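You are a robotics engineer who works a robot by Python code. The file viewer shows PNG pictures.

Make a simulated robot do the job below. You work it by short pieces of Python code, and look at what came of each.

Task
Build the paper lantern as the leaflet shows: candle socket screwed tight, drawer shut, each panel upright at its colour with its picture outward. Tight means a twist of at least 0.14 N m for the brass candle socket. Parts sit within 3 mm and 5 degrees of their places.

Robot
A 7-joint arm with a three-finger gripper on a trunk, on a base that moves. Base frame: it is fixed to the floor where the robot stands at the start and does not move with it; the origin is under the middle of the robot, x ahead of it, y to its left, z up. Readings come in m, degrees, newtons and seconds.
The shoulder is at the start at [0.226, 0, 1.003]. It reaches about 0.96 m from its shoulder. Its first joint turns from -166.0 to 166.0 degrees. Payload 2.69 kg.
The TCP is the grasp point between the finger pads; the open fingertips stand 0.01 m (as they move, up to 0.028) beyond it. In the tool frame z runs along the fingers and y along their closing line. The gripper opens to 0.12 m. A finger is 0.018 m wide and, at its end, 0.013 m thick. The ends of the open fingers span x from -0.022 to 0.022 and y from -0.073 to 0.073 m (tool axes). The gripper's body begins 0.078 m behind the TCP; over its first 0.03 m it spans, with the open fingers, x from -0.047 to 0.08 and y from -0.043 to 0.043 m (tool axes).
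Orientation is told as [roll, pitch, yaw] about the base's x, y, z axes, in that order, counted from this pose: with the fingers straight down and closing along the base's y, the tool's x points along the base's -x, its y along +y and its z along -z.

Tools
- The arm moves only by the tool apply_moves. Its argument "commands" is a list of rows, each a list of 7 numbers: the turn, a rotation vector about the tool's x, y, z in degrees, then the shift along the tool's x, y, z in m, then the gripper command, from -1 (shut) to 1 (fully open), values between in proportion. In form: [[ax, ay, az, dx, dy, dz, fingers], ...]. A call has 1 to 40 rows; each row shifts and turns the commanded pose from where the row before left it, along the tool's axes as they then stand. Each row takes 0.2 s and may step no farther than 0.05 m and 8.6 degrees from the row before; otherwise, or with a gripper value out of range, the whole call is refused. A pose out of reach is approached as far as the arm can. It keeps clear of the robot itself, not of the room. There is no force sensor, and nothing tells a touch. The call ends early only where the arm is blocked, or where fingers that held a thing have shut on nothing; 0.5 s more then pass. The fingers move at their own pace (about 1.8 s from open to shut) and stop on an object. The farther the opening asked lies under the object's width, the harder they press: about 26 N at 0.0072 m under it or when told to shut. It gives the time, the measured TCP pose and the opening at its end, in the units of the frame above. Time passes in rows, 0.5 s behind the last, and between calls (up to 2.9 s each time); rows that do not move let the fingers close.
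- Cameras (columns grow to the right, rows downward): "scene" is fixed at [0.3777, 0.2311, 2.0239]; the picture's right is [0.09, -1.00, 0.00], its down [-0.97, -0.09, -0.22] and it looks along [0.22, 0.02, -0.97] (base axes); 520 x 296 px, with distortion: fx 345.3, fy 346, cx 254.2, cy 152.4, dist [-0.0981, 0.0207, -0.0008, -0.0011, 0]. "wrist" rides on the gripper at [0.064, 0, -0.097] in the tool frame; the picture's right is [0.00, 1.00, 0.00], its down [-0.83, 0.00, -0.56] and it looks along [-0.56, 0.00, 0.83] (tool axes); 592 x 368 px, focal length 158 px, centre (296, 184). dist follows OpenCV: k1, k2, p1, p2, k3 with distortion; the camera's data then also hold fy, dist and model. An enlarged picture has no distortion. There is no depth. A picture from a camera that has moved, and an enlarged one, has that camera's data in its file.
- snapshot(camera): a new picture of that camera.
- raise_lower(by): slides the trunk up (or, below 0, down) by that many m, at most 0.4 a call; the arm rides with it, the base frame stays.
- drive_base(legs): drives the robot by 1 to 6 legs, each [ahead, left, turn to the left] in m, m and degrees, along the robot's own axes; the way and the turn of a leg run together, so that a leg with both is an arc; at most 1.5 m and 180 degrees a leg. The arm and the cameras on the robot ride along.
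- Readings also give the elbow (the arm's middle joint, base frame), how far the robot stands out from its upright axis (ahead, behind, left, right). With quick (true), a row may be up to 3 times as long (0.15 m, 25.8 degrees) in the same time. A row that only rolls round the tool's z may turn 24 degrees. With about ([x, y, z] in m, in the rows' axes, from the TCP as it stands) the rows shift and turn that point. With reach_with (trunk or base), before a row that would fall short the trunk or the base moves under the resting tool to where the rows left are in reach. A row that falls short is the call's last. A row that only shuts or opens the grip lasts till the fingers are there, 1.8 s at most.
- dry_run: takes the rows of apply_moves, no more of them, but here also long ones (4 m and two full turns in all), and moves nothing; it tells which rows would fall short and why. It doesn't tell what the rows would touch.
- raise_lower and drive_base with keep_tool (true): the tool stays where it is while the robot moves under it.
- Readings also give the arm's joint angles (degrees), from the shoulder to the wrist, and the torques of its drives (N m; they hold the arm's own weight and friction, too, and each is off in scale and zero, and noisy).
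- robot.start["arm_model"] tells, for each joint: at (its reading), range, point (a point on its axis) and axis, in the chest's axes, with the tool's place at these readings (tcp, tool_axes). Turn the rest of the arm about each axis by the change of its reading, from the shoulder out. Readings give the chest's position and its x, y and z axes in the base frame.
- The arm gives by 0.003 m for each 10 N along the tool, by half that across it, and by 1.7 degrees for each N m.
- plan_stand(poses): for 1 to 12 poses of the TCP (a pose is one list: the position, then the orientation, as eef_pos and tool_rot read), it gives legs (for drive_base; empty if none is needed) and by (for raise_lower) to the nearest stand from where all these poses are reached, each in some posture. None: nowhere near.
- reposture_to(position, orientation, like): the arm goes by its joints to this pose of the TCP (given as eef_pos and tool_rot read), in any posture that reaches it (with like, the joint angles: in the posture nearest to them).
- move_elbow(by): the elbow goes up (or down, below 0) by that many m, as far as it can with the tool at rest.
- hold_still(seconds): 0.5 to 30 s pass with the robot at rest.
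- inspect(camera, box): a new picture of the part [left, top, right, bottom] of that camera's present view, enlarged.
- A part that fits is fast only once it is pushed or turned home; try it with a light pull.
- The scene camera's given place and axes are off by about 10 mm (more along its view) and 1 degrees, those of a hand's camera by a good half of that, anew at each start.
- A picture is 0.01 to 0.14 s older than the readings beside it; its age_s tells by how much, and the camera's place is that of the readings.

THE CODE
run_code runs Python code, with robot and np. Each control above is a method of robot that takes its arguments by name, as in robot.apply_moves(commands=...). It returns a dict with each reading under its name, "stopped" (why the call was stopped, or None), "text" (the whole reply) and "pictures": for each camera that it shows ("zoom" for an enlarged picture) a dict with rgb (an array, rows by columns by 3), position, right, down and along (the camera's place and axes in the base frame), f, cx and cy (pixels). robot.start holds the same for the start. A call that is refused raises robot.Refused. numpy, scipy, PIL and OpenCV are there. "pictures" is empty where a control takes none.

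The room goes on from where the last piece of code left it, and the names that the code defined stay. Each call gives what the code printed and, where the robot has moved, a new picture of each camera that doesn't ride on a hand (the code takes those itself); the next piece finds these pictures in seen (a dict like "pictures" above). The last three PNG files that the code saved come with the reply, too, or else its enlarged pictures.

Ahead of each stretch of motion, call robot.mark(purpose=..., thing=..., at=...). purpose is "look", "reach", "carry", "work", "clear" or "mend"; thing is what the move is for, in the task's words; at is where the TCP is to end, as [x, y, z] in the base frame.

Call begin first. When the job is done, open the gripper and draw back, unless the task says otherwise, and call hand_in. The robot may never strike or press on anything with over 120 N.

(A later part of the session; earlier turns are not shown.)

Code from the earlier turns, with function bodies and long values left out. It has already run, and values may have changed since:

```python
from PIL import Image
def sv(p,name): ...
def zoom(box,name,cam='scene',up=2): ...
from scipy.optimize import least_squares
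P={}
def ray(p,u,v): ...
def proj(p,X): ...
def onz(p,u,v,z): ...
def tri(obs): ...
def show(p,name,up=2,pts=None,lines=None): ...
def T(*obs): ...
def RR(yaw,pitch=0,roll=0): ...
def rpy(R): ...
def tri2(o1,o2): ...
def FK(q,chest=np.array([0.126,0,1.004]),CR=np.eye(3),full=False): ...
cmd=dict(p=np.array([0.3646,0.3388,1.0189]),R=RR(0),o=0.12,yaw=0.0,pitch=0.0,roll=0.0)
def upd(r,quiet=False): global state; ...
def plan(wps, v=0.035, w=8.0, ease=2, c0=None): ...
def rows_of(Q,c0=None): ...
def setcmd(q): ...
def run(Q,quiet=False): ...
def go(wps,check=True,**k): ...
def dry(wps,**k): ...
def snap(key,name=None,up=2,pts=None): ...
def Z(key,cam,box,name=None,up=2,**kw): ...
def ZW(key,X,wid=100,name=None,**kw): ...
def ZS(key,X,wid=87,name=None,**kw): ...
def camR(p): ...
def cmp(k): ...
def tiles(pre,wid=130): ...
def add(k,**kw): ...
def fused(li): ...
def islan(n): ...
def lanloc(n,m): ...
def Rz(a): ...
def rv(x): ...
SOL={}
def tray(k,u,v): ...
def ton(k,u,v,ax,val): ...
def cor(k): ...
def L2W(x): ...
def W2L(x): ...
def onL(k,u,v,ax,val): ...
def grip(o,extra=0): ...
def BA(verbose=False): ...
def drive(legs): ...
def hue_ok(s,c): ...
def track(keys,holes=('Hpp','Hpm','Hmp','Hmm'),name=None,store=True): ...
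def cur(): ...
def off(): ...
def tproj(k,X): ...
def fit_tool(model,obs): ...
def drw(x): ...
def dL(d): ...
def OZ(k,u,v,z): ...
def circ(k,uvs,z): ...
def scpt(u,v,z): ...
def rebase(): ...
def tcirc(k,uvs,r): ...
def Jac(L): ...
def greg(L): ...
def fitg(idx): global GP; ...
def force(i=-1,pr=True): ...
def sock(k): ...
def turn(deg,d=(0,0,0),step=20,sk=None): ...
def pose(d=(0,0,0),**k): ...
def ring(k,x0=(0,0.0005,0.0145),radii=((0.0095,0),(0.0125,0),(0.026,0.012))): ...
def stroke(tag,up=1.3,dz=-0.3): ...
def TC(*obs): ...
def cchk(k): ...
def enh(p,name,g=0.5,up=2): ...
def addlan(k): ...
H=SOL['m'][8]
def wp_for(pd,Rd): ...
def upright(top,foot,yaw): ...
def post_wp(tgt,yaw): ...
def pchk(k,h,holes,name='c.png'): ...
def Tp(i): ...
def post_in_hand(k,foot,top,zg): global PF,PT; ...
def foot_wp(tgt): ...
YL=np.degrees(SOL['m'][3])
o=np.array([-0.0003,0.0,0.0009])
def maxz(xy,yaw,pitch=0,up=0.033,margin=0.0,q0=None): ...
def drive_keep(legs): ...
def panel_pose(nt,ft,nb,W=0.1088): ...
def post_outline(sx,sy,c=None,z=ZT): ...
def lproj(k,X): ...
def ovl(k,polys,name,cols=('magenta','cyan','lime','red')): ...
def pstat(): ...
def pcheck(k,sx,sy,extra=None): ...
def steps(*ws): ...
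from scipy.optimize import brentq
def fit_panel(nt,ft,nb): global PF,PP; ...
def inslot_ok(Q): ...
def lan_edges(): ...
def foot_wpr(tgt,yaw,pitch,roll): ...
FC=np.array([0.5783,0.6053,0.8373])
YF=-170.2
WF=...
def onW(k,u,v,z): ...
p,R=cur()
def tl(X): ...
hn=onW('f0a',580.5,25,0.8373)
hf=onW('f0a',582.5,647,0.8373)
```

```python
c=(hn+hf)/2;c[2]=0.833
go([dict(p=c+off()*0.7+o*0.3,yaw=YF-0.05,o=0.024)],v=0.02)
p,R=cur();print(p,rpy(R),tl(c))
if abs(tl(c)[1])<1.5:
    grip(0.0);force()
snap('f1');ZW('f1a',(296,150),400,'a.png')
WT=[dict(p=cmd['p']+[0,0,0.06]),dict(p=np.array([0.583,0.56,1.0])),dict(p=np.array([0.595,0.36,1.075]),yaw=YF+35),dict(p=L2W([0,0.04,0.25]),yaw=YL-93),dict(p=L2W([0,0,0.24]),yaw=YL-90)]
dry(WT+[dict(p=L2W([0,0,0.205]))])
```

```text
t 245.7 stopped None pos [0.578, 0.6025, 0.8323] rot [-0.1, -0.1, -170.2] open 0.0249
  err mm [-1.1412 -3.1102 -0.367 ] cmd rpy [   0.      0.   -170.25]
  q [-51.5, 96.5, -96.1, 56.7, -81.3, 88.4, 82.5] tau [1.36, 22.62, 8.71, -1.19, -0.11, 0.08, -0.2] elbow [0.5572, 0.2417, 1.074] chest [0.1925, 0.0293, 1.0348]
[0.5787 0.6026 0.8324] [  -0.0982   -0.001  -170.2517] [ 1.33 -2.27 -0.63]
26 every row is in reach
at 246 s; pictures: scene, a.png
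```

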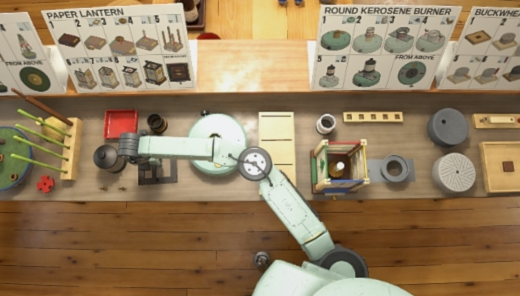

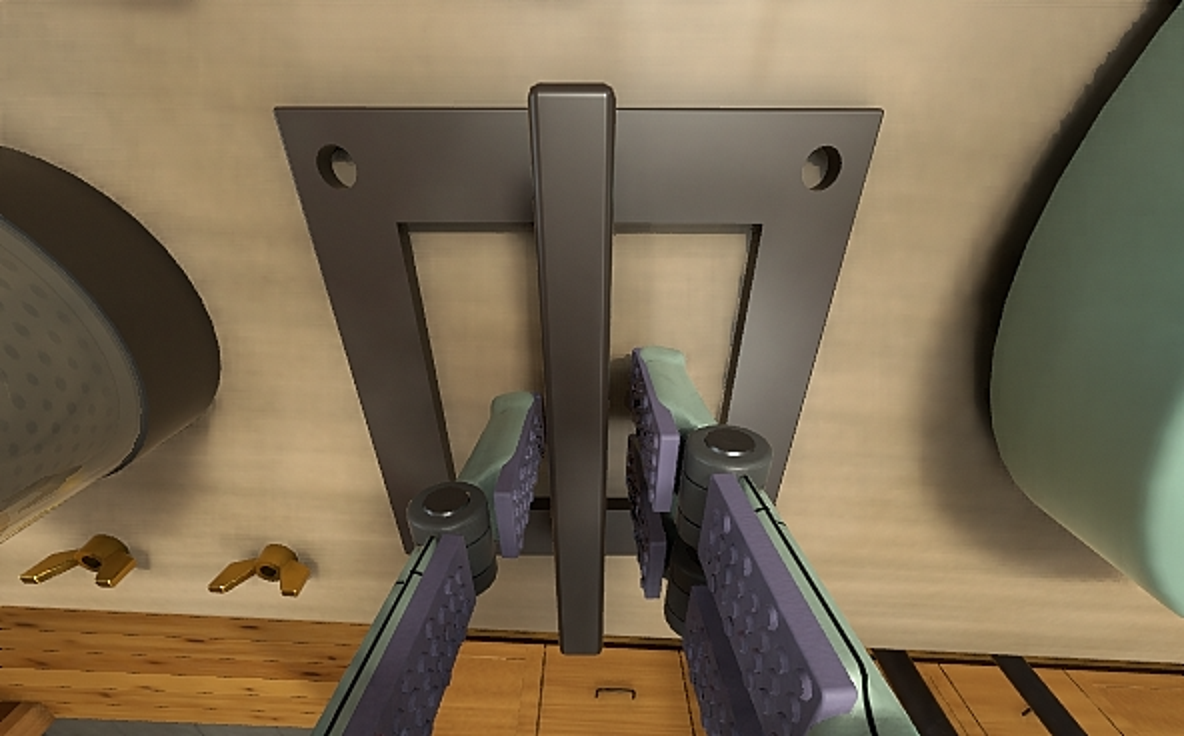

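```python
a=ton('f1a',572,84,2,-0.0045);b=ton('f1a',582,655,2,-0.0045);print(a*1e3,b*1e3)
d=R@np.r_[((a+b)/2)[:2],0]*0.7;print(d*1e3)
run(np.array([np.r_[cmd['p']+d,cmd['yaw'],0,0,0.018]]),quiet=True) if False else None
run(np.array([np.r_[cmd['p']+d,cmd['yaw'],0,0,0.018],np.r_[cmd['p']+d,cmd['yaw'],0,0,0.0]]));force()
snap('f2');ZW('f2a',(296,150),400,'a.png')
```

```text
[73.2259 -1.1911 -4.5   ] [-69.4517  -0.9157  -4.5   ]
[1.177  0.9504 0.0012]
t 246.6 stopped None pos [0.5793, 0.6037, 0.8316] rot [-0.1, -0.1, -170.2] open 0.0138
  err mm [-1.0182 -2.8606 -1.0682] cmd rpy [   0.      0.   -170.25]
  q [-51.7, 96.4, -96.1, 56.1, -81.3, 88.4, 82.1] tau [1.69, 22.98, 8.69, -0.66, -0.19, -0.01, -0.15] elbow [0.5559, 0.2414, 1.073] chest [0.1925, 0.0293, 1.0347]
  push on world (L frame) F [-0.5 -0.9 -0.3] M [ 0.25 -0.12 -0.02]
at 247 s; pictures: scene, a.png
```

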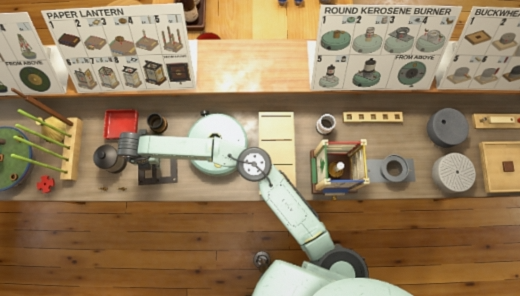

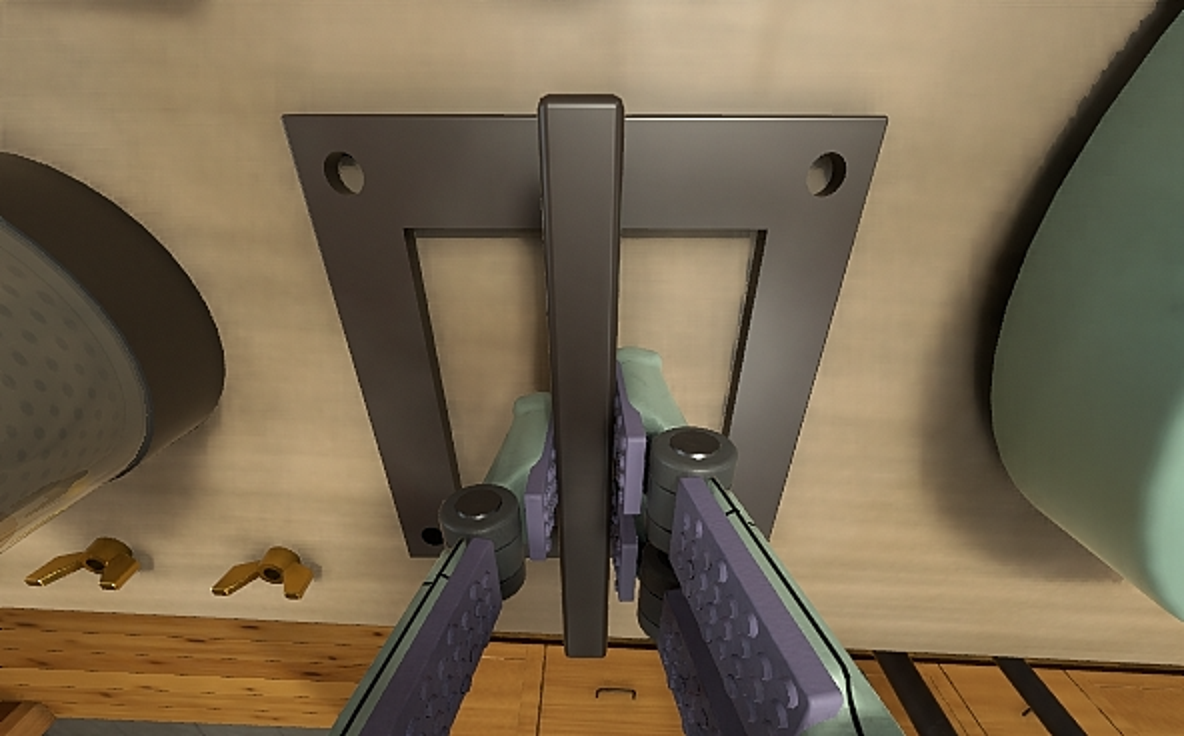

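```python
robot.mark(purpose='carry',thing='top frame',at=[float(x) for x in L2W([0,0,0.209])])
WT=[dict(p=cmd['p']+[0,0,0.06]),dict(p=np.array([0.583,0.565,1.0])),dict(p=np.array([0.595,0.36,1.08]),yaw=YF+35),dict(p=L2W([0,0.04,0.255]),yaw=YL-93),dict(p=L2W([0,0,0.25]),yaw=YL-90),dict(p=L2W([0,0,0.24]))]
go(WT)
print(W2L(cur()[0])*1e3,rpy(cur()[1]));force()
snap('f3');ZW('f3a',(296,150),400,'a.png')
```

```text
t 252.1 stopped None pos [0.6059, -0.0334, 1.0678] rot [0.2, -0.1, -84.3] open 0.0138
  err mm [-0.9872 -1.7615 -1.0532] cmd rpy [  0.       0.     -84.3766]
  q [58.5, 109.8, -54.8, 120.8, -53.8, 107.0, -37.1] tau [1.43, 10.63, 7.63, -4.14, -0.21, -0.07, -0.13] elbow [0.4058, -0.3061, 1.1796] chest [0.1907, 0.0308, 1.0369]
[ -0.7913  -1.7027 239.0432] [  0.2144  -0.1325 -84.2753]
  push on world (L frame) F [ 0.7 -0.3 -1.9] M [ 0.09  0.12 -0.04]
at 252 s; pictures: scene, a.png
```

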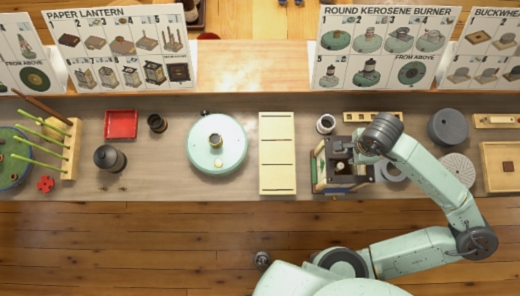

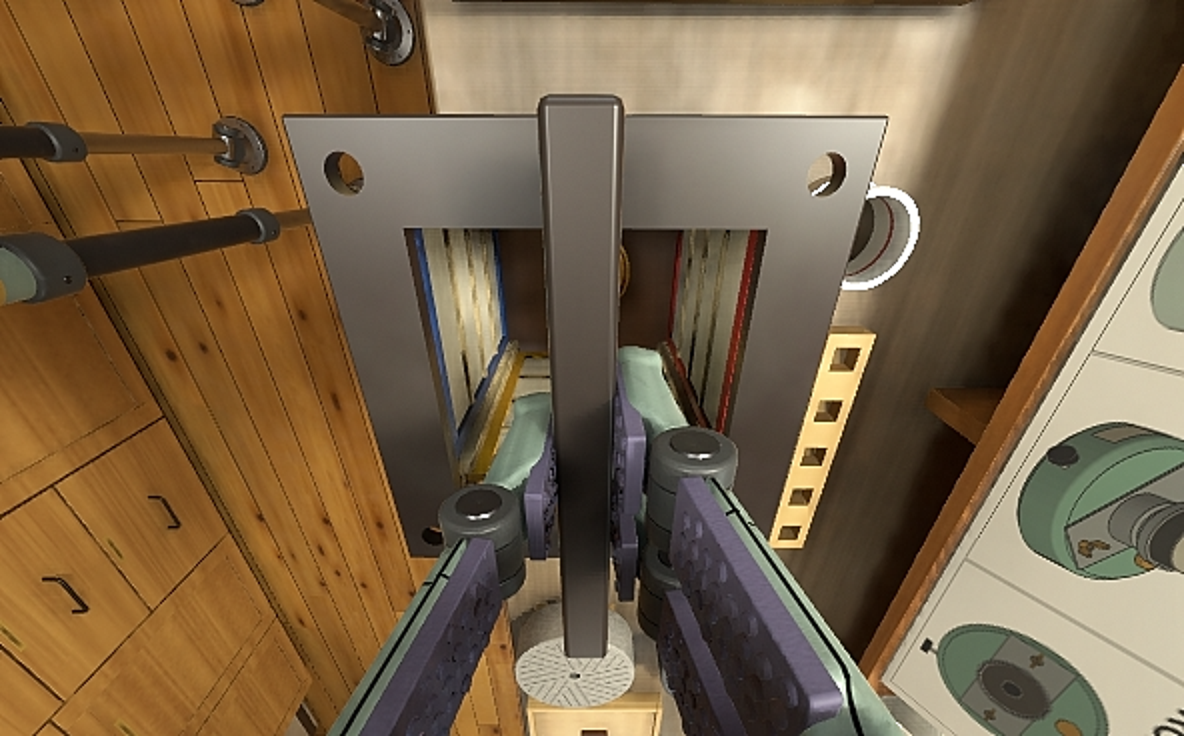

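```python
FM=np.array([[71.2,-71.2,0],[71.2,71.2,0],[-71.2,-71.2,0],[47.7,-47.7,0],[47.7,47.7,0],[60,-60,0],[60,60,0],[71.2,0,-45.3],[-71.2,0,-45.3]])/1e3
def fit_frame(k,UV):
    f=lambda x:np.concatenate([tproj(k,x[:3]+rv(x[3:])@m)-uv for m,uv in zip(FM,UV)])
    s=least_squares(f,[0,0,0.04,0,0,0],x_scale=1e-3);print(s.x[:3]*1e3,np.degrees(s.x[3:]),np.round(s.fun,1));return s.x
FX=fit_frame('f3a',np.array([[283,114.5],[888,116],[411.5,557.5],[404,228],[768,229.5],[343,173],[827,174],[581.5,94.5],[586,658]]))
def fstat():
    p,R=cur()
    for sx in (1,-1):
        for sy in (-1,1): print('  hole bottom',np.round(W2L(p+R@(FX[:3]+rv(FX[3:])@[sx*.06,sy*.06,0.008]))*1e3,2))
fstat();PF=FX[:3]+rv(FX[3:])@[0,0,0.008]
ZW('f3b',(296,130),160,None)
zt=0.1595
ovl('f3b',[[[sx*x,y,z] for sx in (1,-1) for y in np.linspace(-0.05,0.05,11) for x,z in ((0.058,zt),(0.058,0))],[[x,-0.058,0] for x in np.linspace(-0.05,0.05,11)]],'a.png')
```

```text
[ 0.6156  0.3869 40.6535] [-0.0833 -0.1958 -0.0727] [-0.7  1.3  0.4  1.1 -0.8  0.   0.2 -0.2 -0.5 -1.   0.8 -0.7  0.4 -0.7 -0.1  0.1  0.1 -0.1]
  hole bottom [-60.27  58.8  189.42]
  hole bottom [ 59.73  59.21 189.98]
  hole bottom [-59.86 -61.2  190.16]
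  hole bottom [ 60.14 -60.79 190.73]
at 252 s; pictures: a.png
```

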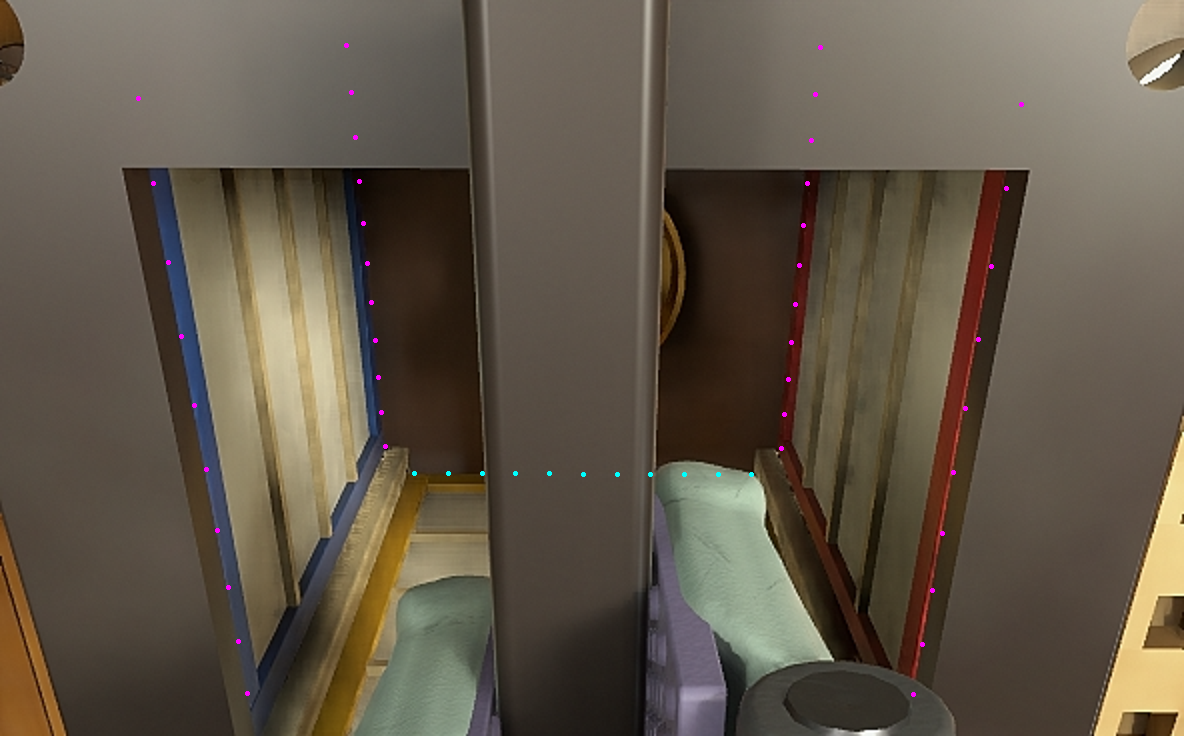

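```python
p,R=cur();Rd=RR(YL-90,0,0)@rv(FX[3:]).T
Rc=Rd@R.T@RR(cmd['yaw'],cmd['pitch'],cmd['roll']);a=rpy(Rc);ori=(a[2],a[1]*0.8,a[0]*0.8);print(ori)
go([foot_wpr([0,-0.4,182],*ori),foot_wpr([0,-0.4,171.5],*ori)],v=0.006)
force();fstat()
def fcheck(k):
    snap(k)
    for n,sx,nm in (('l',-1,'a.png'),('r',1,'b.png')):
        ZW(k+n,tproj(k,FX[:3]+[0.06,sx*0.06,0])/2,44)
        ovl(k+n,[[[sx*H+0.0016*np.cos(t),H+0.0016*np.sin(t),0.177] for t in np.linspace(0,6.28,12)]],nm)
fcheck('f4')
```

```text
(np.float64(-84.57372029329852), np.float64(0.28519641137736884), np.float64(-0.21667701402205994))
t 253.5 stopped None pos [0.6077, -0.0319, 1.0502] rot [-0.4, 0.4, -84.3] open 0.0138
  err mm [ 0.5999 -0.6379 -0.0793] cmd rpy [ -0.2167   0.2852 -84.5737]
  q [58.4, 108.3, -56.6, 122.4, -54.8, 105.7, -36.6] tau [1.83, 10.89, 8.27, -4.03, -0.16, -0.06, -0.15] elbow [0.4093, -0.3097, 1.1684] chest [0.1908, 0.0309, 1.0368]
  push on world (L frame) F [-0.6 -0.8 -0.8] M [ 0.21 -0.15 -0.02]
  hole bottom [-59.67  60.68 173.45]
  hole bottom [ 60.33  61.02 172.74]
  hole bottom [-59.33 -59.32 172.91]
  hole bottom [ 60.66 -58.98 172.2 ]
at 254 s; pictures: scene, a.png, b.png
```

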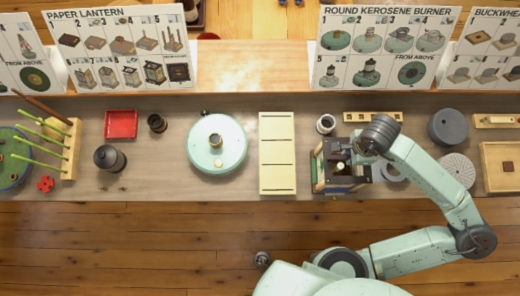

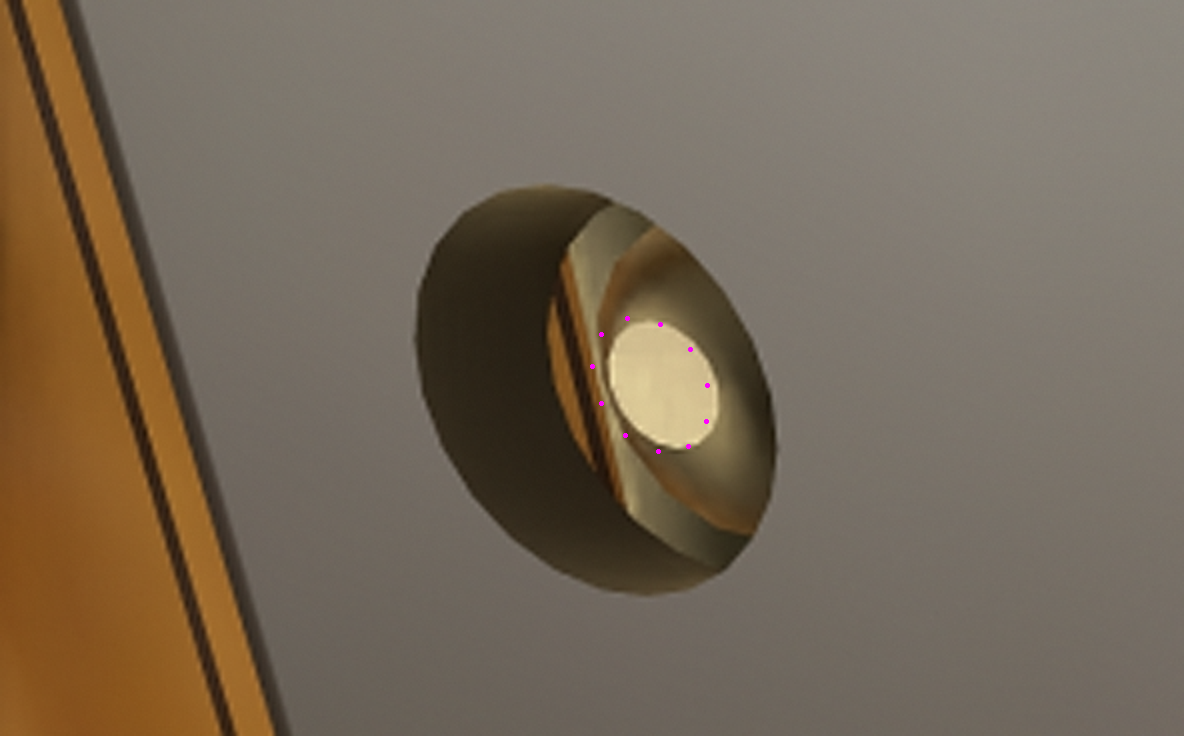

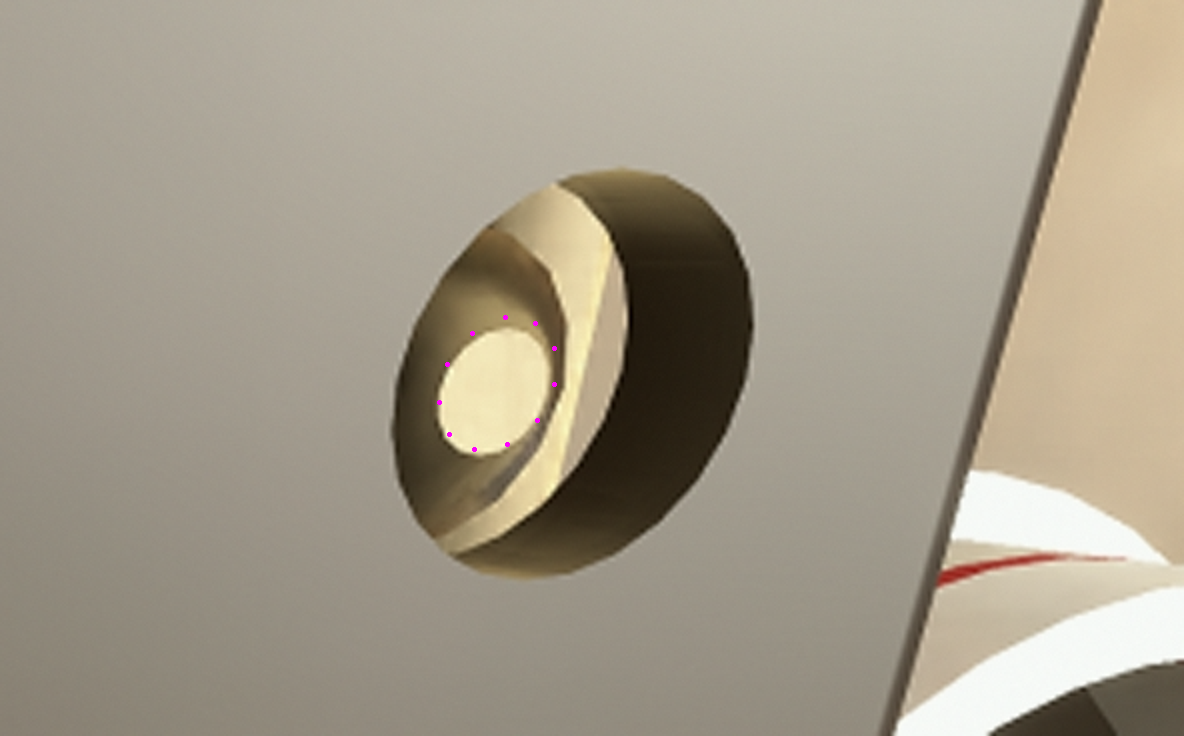

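```python
steps(foot_wp([0.25,0.35,170.5]),foot_wp([0.25,0.35,167]),foot_wp([0.25,0.35,163.5]))
w=force();fstat()
if np.linalg.norm(w[:3])<5:
    steps(dict(p=cmd['p']+dL([0,0,-2.5])),dict(p=cmd['p']+dL([0,0,-5.5])))
    force();fstat()
fcheck('f5');ZW('f5a',(296,150),400,'c.png')
```

```text
t 254.4 stopped None pos [0.6074, -0.0332, 1.0397] rot [-0.4, 0.4, -84.3] open 0.0138
  err mm [ 0.7077 -1.6965 -0.9707] cmd rpy [ -0.2167   0.2852 -84.5737]
  q [58.6, 107.5, -57.5, 123.6, -55.9, 105.0, -36.4] tau [1.13, 11.86, 8.69, -4.23, 0.02, -0.07, -0.12] elbow [0.4092, -0.3153, 1.1601] chest [0.1908, 0.0308, 1.0368]
  push on world (L frame) F [0.5 1.3 1.9] M [-0.17  0.24 -0.05]
  hole bottom [-59.79  59.62 163.02]
  hole bottom [ 60.2   59.93 162.41]
  hole bottom [-59.48 -60.38 162.61]
  hole bottom [ 60.52 -60.07 162.  ]
t 255.1 stopped None pos [0.6074, -0.0336, 1.0397] rot [-0.1, 0.1, -84.3] open 0.0138
  err mm [ 0.7077 -2.0965  4.5293] cmd rpy [ -0.2167   0.2852 -84.5737]
  q [58.6, 107.5, -57.7, 123.9, -56.2, 104.8, -36.3] tau [1.59, 10.65, 6.03, -2.52, 0.03, -0.07, -0.12] elbow [0.4106, -0.3099, 1.1677] chest [0.1904, 0.0309, 1.0371]
  push on world (L frame) F [-0.3  0.4 -7.7] M [ 0.03  0.09 -0.05]
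  hole bottom [-59.73  59.38 161.8 ]
  hole bottom [ 60.27  59.71 161.66]
  hole bottom [-59.41 -60.61 161.95]
  hole bottom [ 60.59 -60.29 161.81]
at 255 s; pictures: scene, a.png, b.png, c.png
```

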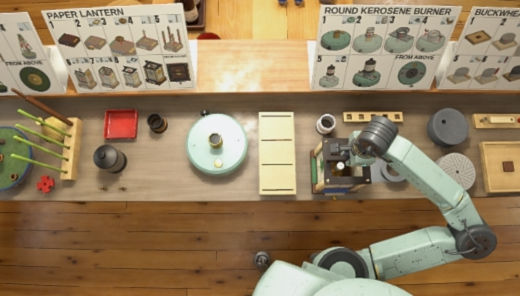

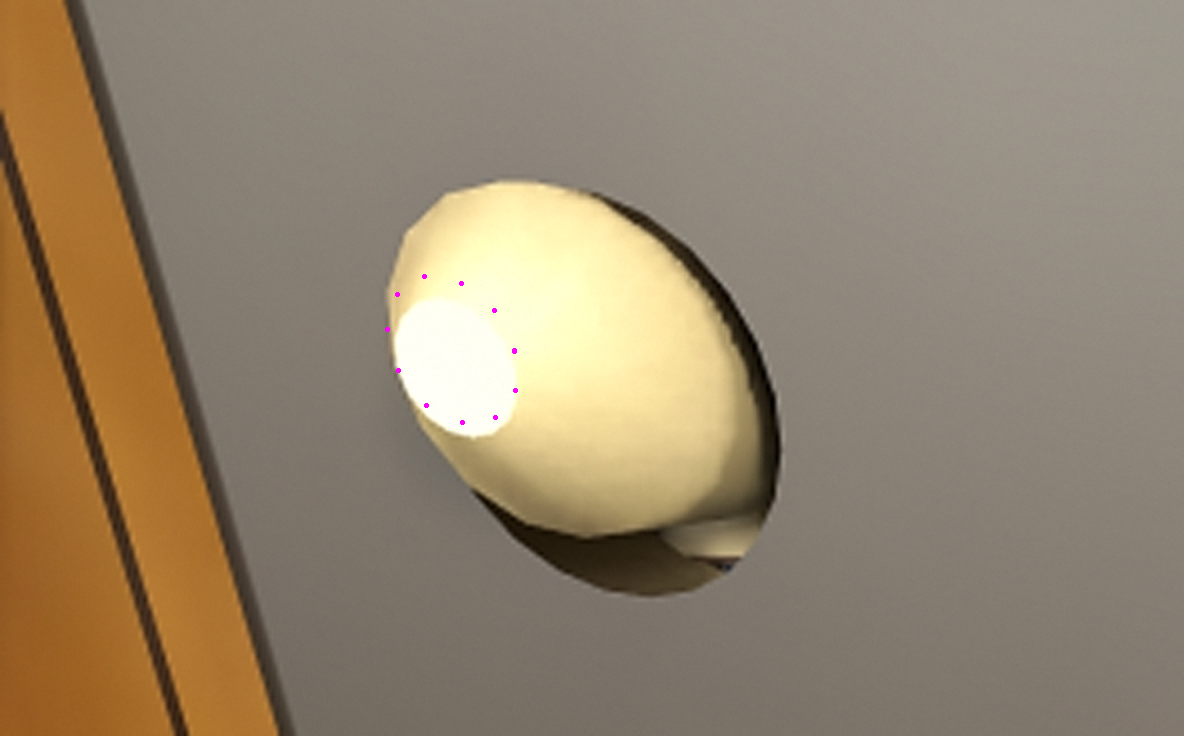

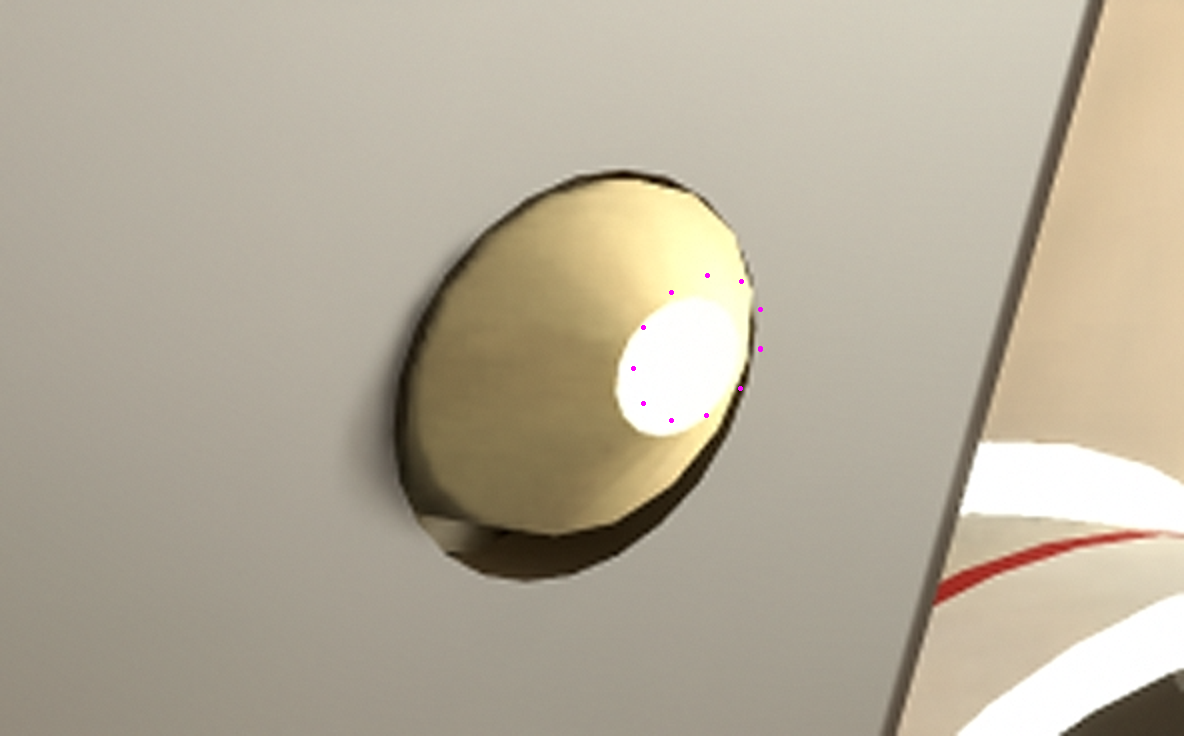

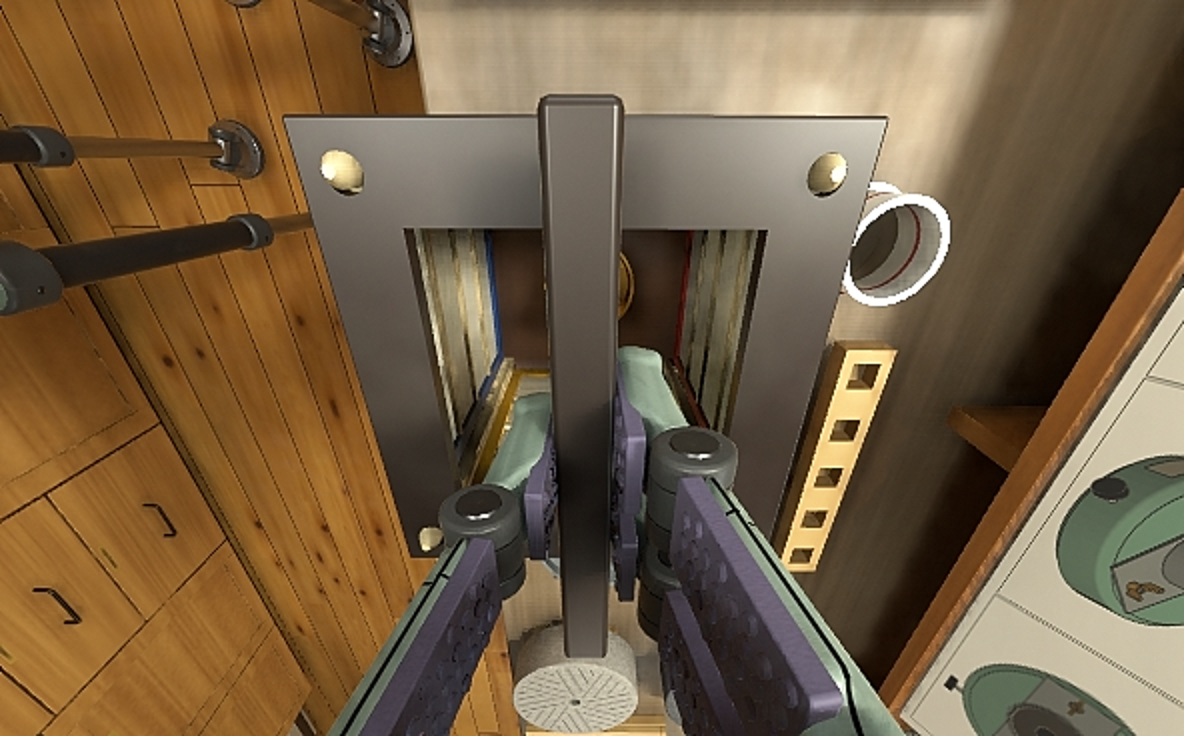

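```python
ZS('s_f',L2W([-0.06,0.06,0.155]),40,'a.png');ZS('s_f2',L2W([0,0,0.12]),110,'b.png')
# plate thickness from the hole's two rims (f4) and from the table picture (f0)
zt=FX[2]
for k,top,bot in (('f4l',(415,340),(547,335)),('f4r',(753,320),(628,318))):
    a=ton(k,*top,2,zt);b=ton(k,*bot,1,a[1]);print(a*1e3,b*1e3,(b[2]-a[2])*1e3)
# pin tips: height from their spacing
for ks in ((('f5l',456,367),('f5r',677,366)),(('f4l',664,385),('f4r',494,391))):
    z=brentq(lambda z:np.linalg.norm(ton(*ks[0],2,z)-ton(*ks[1],2,z))-0.120,0,0.08);print('pin tips above plate top',(zt-z)*1e3)
print(TC(('y6a',405,467),('y3a',547,394),('y1a',479,389),('b3e',519,485)))
print(TC(('y6a',719,228),('y3a',653,323),('y1a',649,319),('b3e',511,304)))
```

```text
[ 61.3996 -64.2007  40.6535] [ 61.3755 -64.2007  48.593 ] 7.939532416262357
[61.6359 64.7046 40.6535] [61.5316 64.7046 48.522 ] 7.868488056976986
pin tips above plate top 6.77753403245851
pin tips above plate top -4.907539052759688
(array([-60.333 , -60.0379, 175.9085]), array([0.34, 0.12, 0.13, 0.13]))
(array([-63.0414, -54.9406, 160.6117]), array([0.32, 0.12, 0.16, 0.05]))
at 255 s; pictures: a.png, b.png
```

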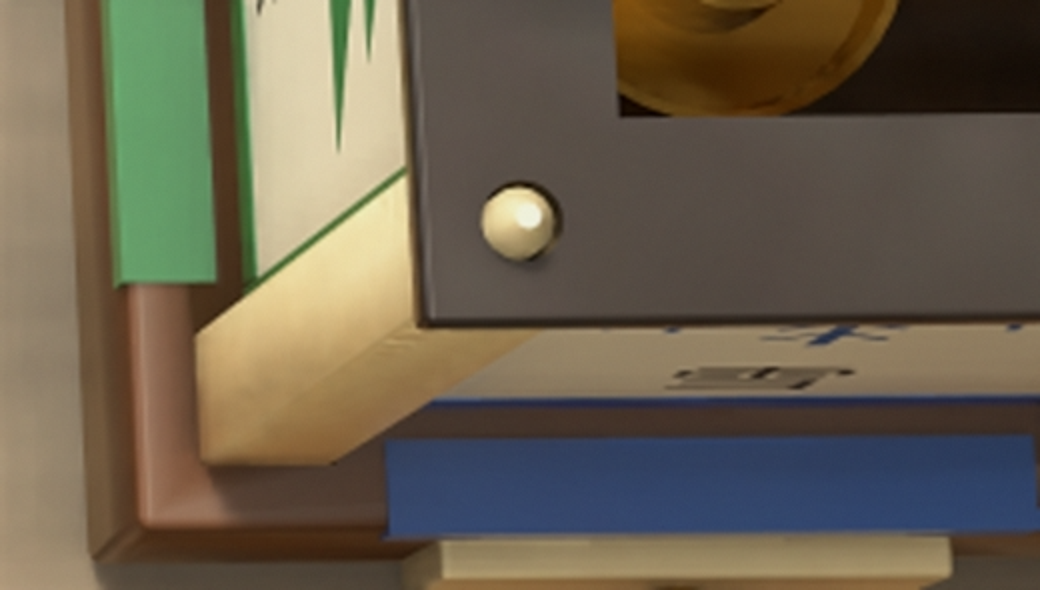

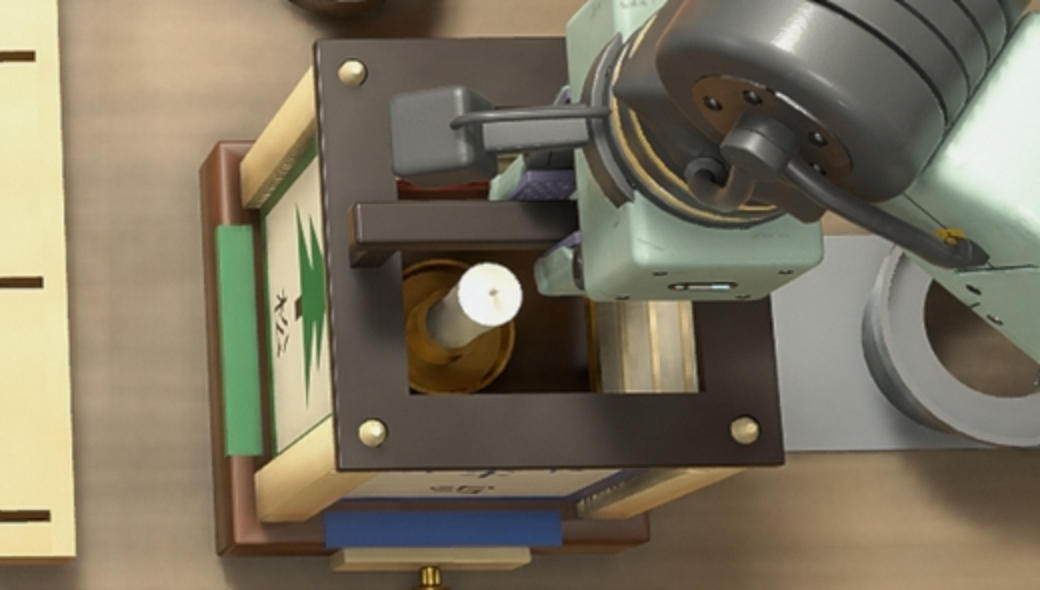

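```python
robot.mark(purpose='work',thing='top frame',at=[float(x) for x in L2W([0,0,0.209])])
steps(dict(p=cmd['p']+dL([0,0,-2.2])),dict(p=cmd['p']+dL([0,0,-4.5])))
force();fstat();fcheck('f6');ZW('f6a',(296,150),400,'c.png')
```

```text
t 255.7 stopped None pos [0.6071, -0.0334, 1.0397] rot [0.0, 0.2, -84.3] open 0.0138
  err mm [ 0.4077 -1.8965  9.0293] cmd rpy [ -0.2167   0.2852 -84.5737]
  q [58.6, 107.4, -57.7, 124.0, -56.3, 104.7, -36.2] tau [1.77, 8.25, 2.45, 0.17, 0.12, -0.21, -0.12] elbow [0.4083, -0.3128, 1.1639] chest [0.1894, 0.031, 1.0375]
  push on world (L frame) F [ -1.7  -0.1 -21.9] M [ 0.34 -0.25 -0.05]
  hole bottom [-60.15  59.81 161.83]
  hole bottom [ 59.85  60.08 161.95]
  hole bottom [-59.88 -60.19 161.82]
  hole bottom [ 60.12 -59.92 161.93]
at 256 s; pictures: scene, a.png, b.png, c.png
```

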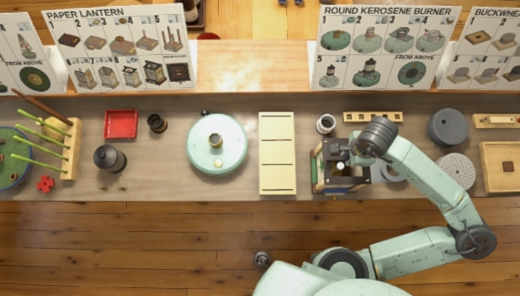

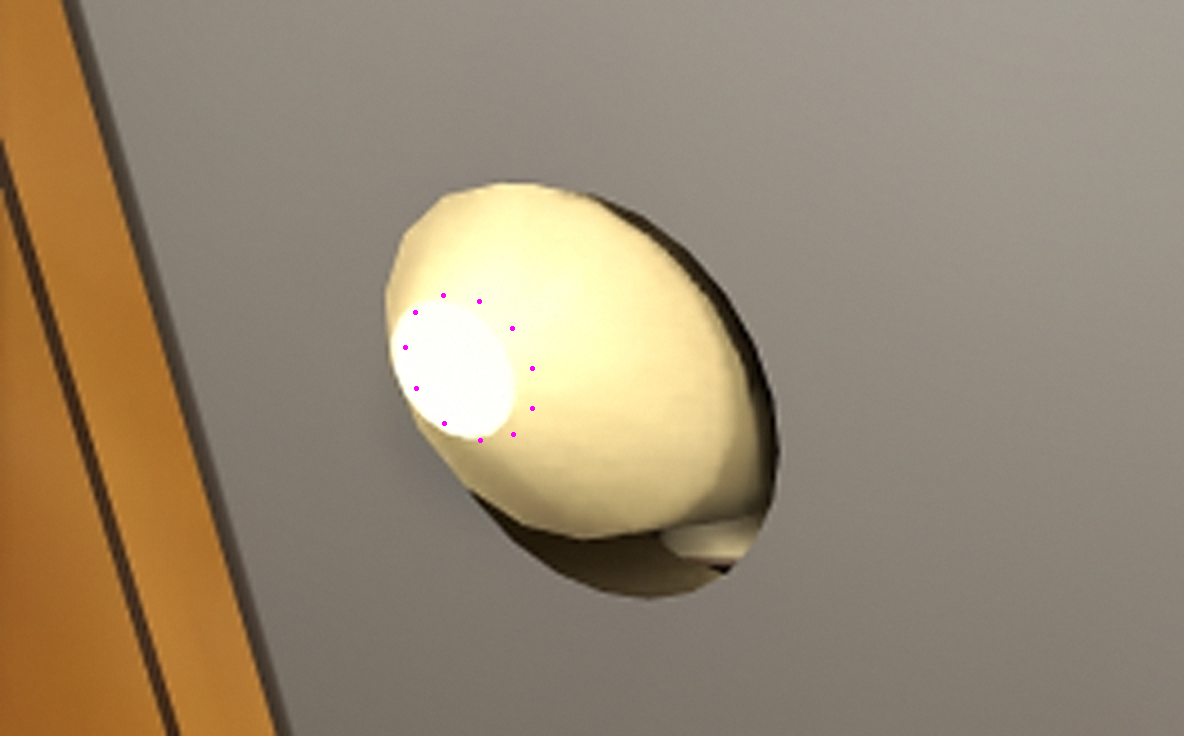

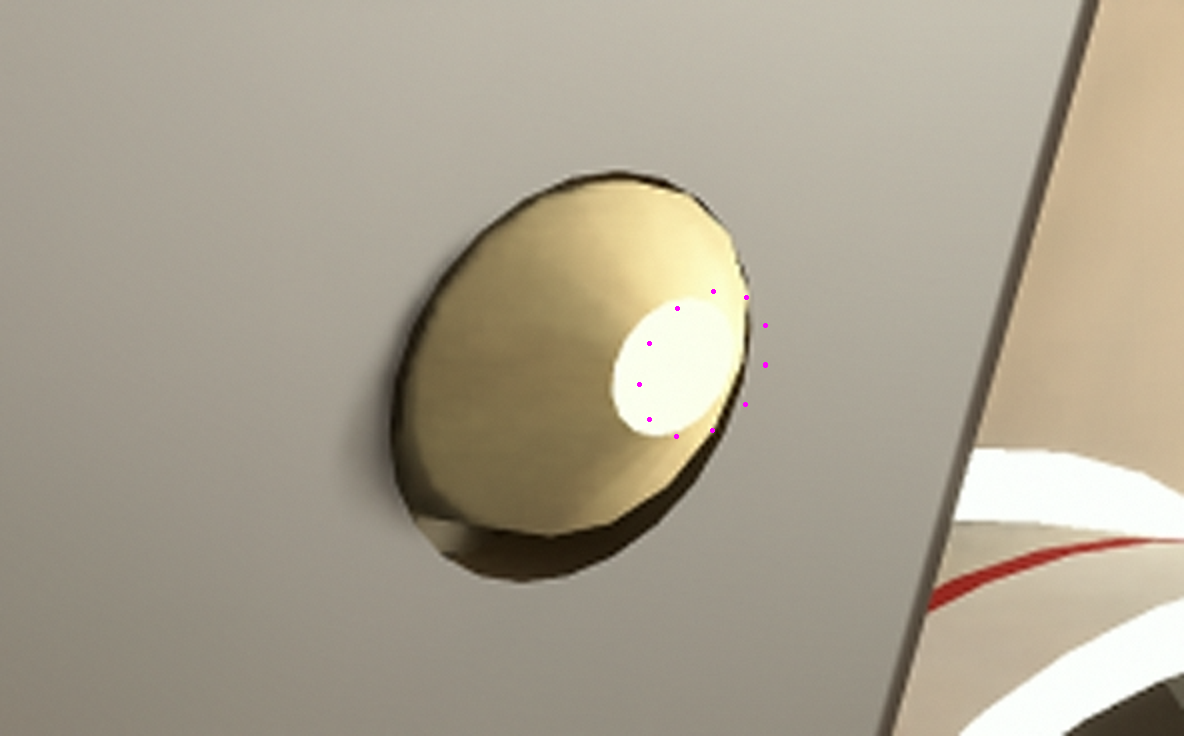

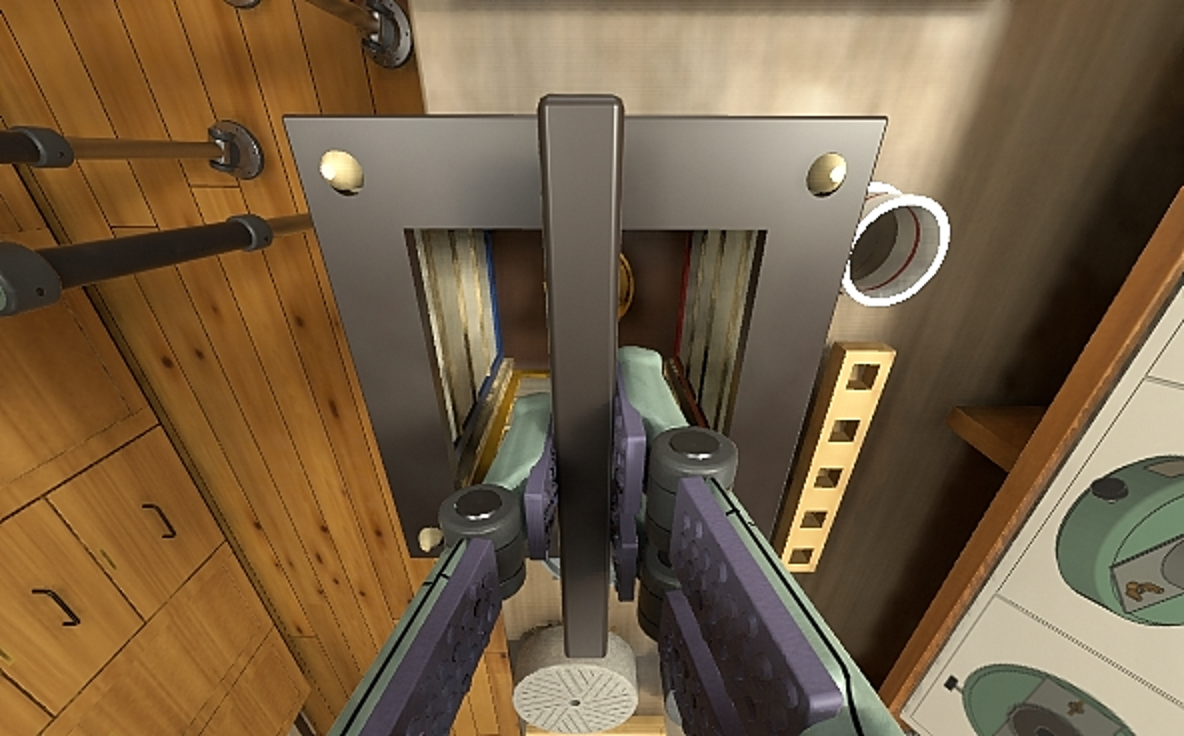

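```python
END=L2W([-0.12,0.17,0.29])
robot.mark(purpose='clear',thing='top frame',at=[float(x) for x in END])
WE=[dict(p=cmd['p']+dL([0,0,55]),o=0.06),dict(p=L2W([-0.02,0.03,0.29]),pitch=0,roll=0,o=0.085),dict(p=END,yaw=YL-65,o=0.12)]
dry(WE)
run(np.array([pose((0,0,4)),pose((0,0,7.5)),pose((0,0,8),o=0.04)]))
go(WE)
snap('e0','a.png');ZW('e0a',L2W([0,0,0.07]),230,'b.png');ZS('s_e',L2W([0,0,0.12]),110,'c.png')
```

```text
14 every row is in reach
t 256.8 stopped None pos [0.6072, -0.0332, 1.0394] rot [0.0, 0.2, -84.3] open 0.0403
  err mm [ 0.5077 -1.6965  0.7293] cmd rpy [ -0.2167   0.2852 -84.5737]
  q [58.7, 107.5, -57.5, 124.1, -56.2, 104.7, -36.2] tau [1.52, 11.03, 8.04, -4.14, -0.1, 0.02, -0.21] elbow [0.4083, -0.3128, 1.1639] chest [0.1913, 0.0299, 1.0372]
t 259.5 stopped None pos [0.47, 0.1252, 1.1195] rot [-0.2, -0.2, -59.3] open 0.1194
  err mm [-0.8066 -0.5846  0.6468] cmd rpy [  0.       0.     -59.3766]
  q [37.2, 120.9, -39.6, 126.4, -34.0, 103.5, -25.2] tau [1.19, 7.69, 5.62, -6.43, -0.08, -0.06, -0.13] elbow [0.4841, -0.222, 1.244] chest [0.1913, 0.0312, 1.0346]
at 259 s; pictures: scene, a.png, b.png, c.png
```

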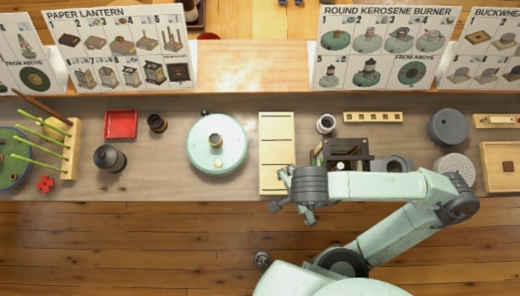

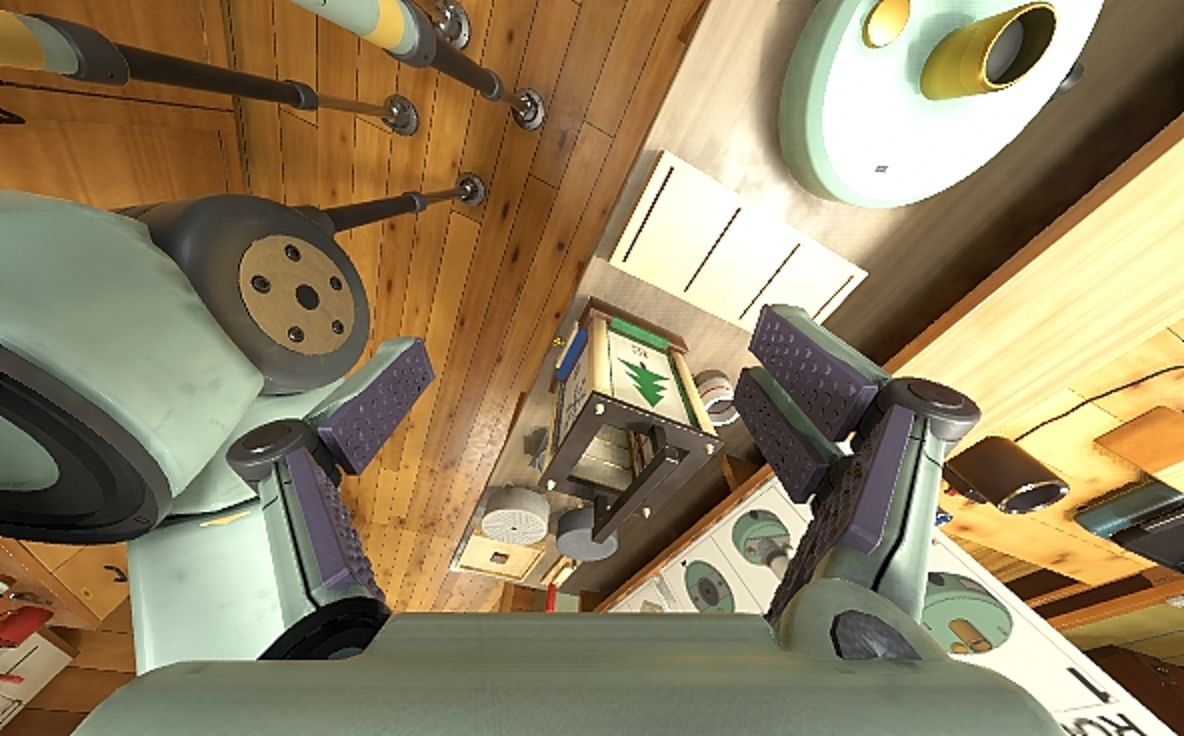

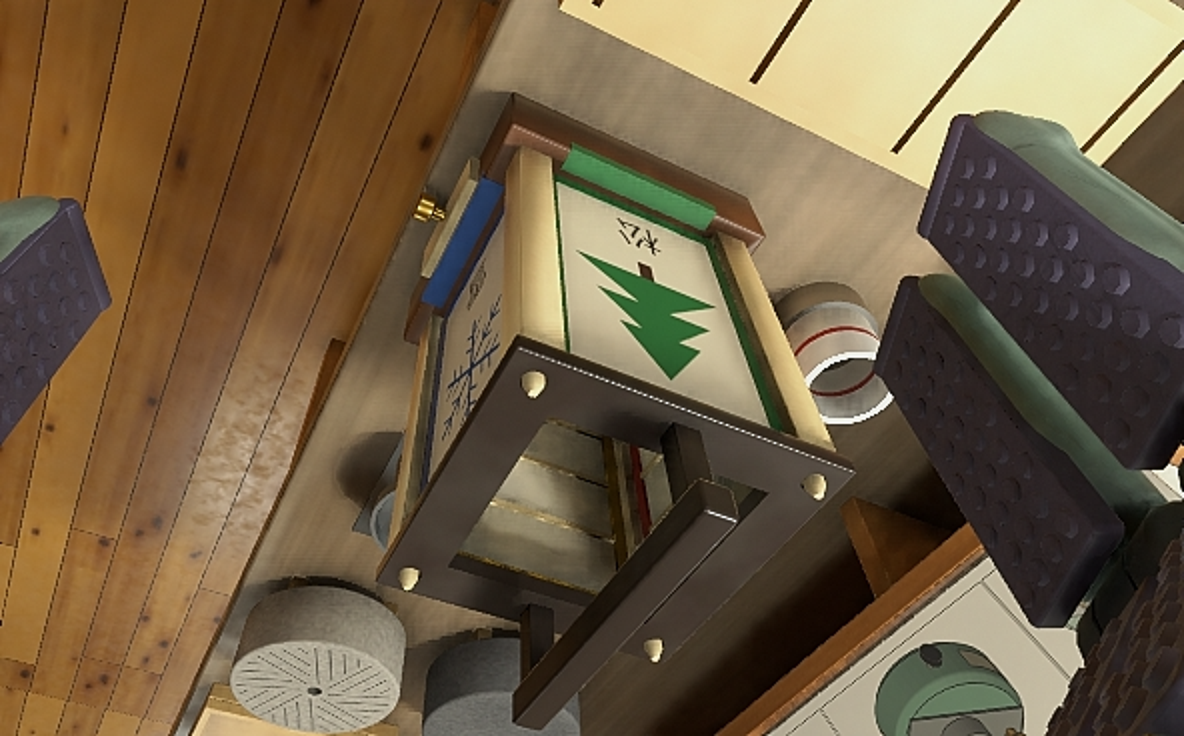

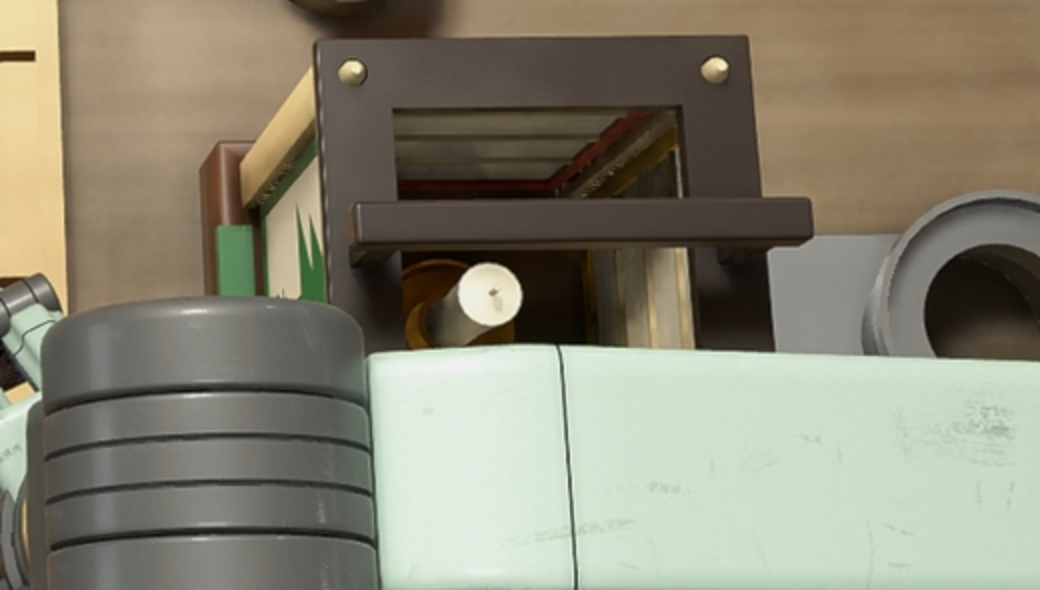

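```python
ZW('e0d',L2W([-0.078,0,-0.012]),50,'a.png')
s0=robot.start['pictures']['scene']['rgb'];s1=robot.snapshot(camera='scene')['pictures']['scene']['rgb']
Image.fromarray(np.vstack([s0[:210],s1[:210]])).resize((1300,1050),Image.BICUBIC).save('b.png')
Image.fromarray(P['b8t']['rgb'][110:270,90:250]).resize((800,800),Image.BICUBIC).save('c.png')
```

```text
at 259 s; pictures: a.png, b.png, c.png
```

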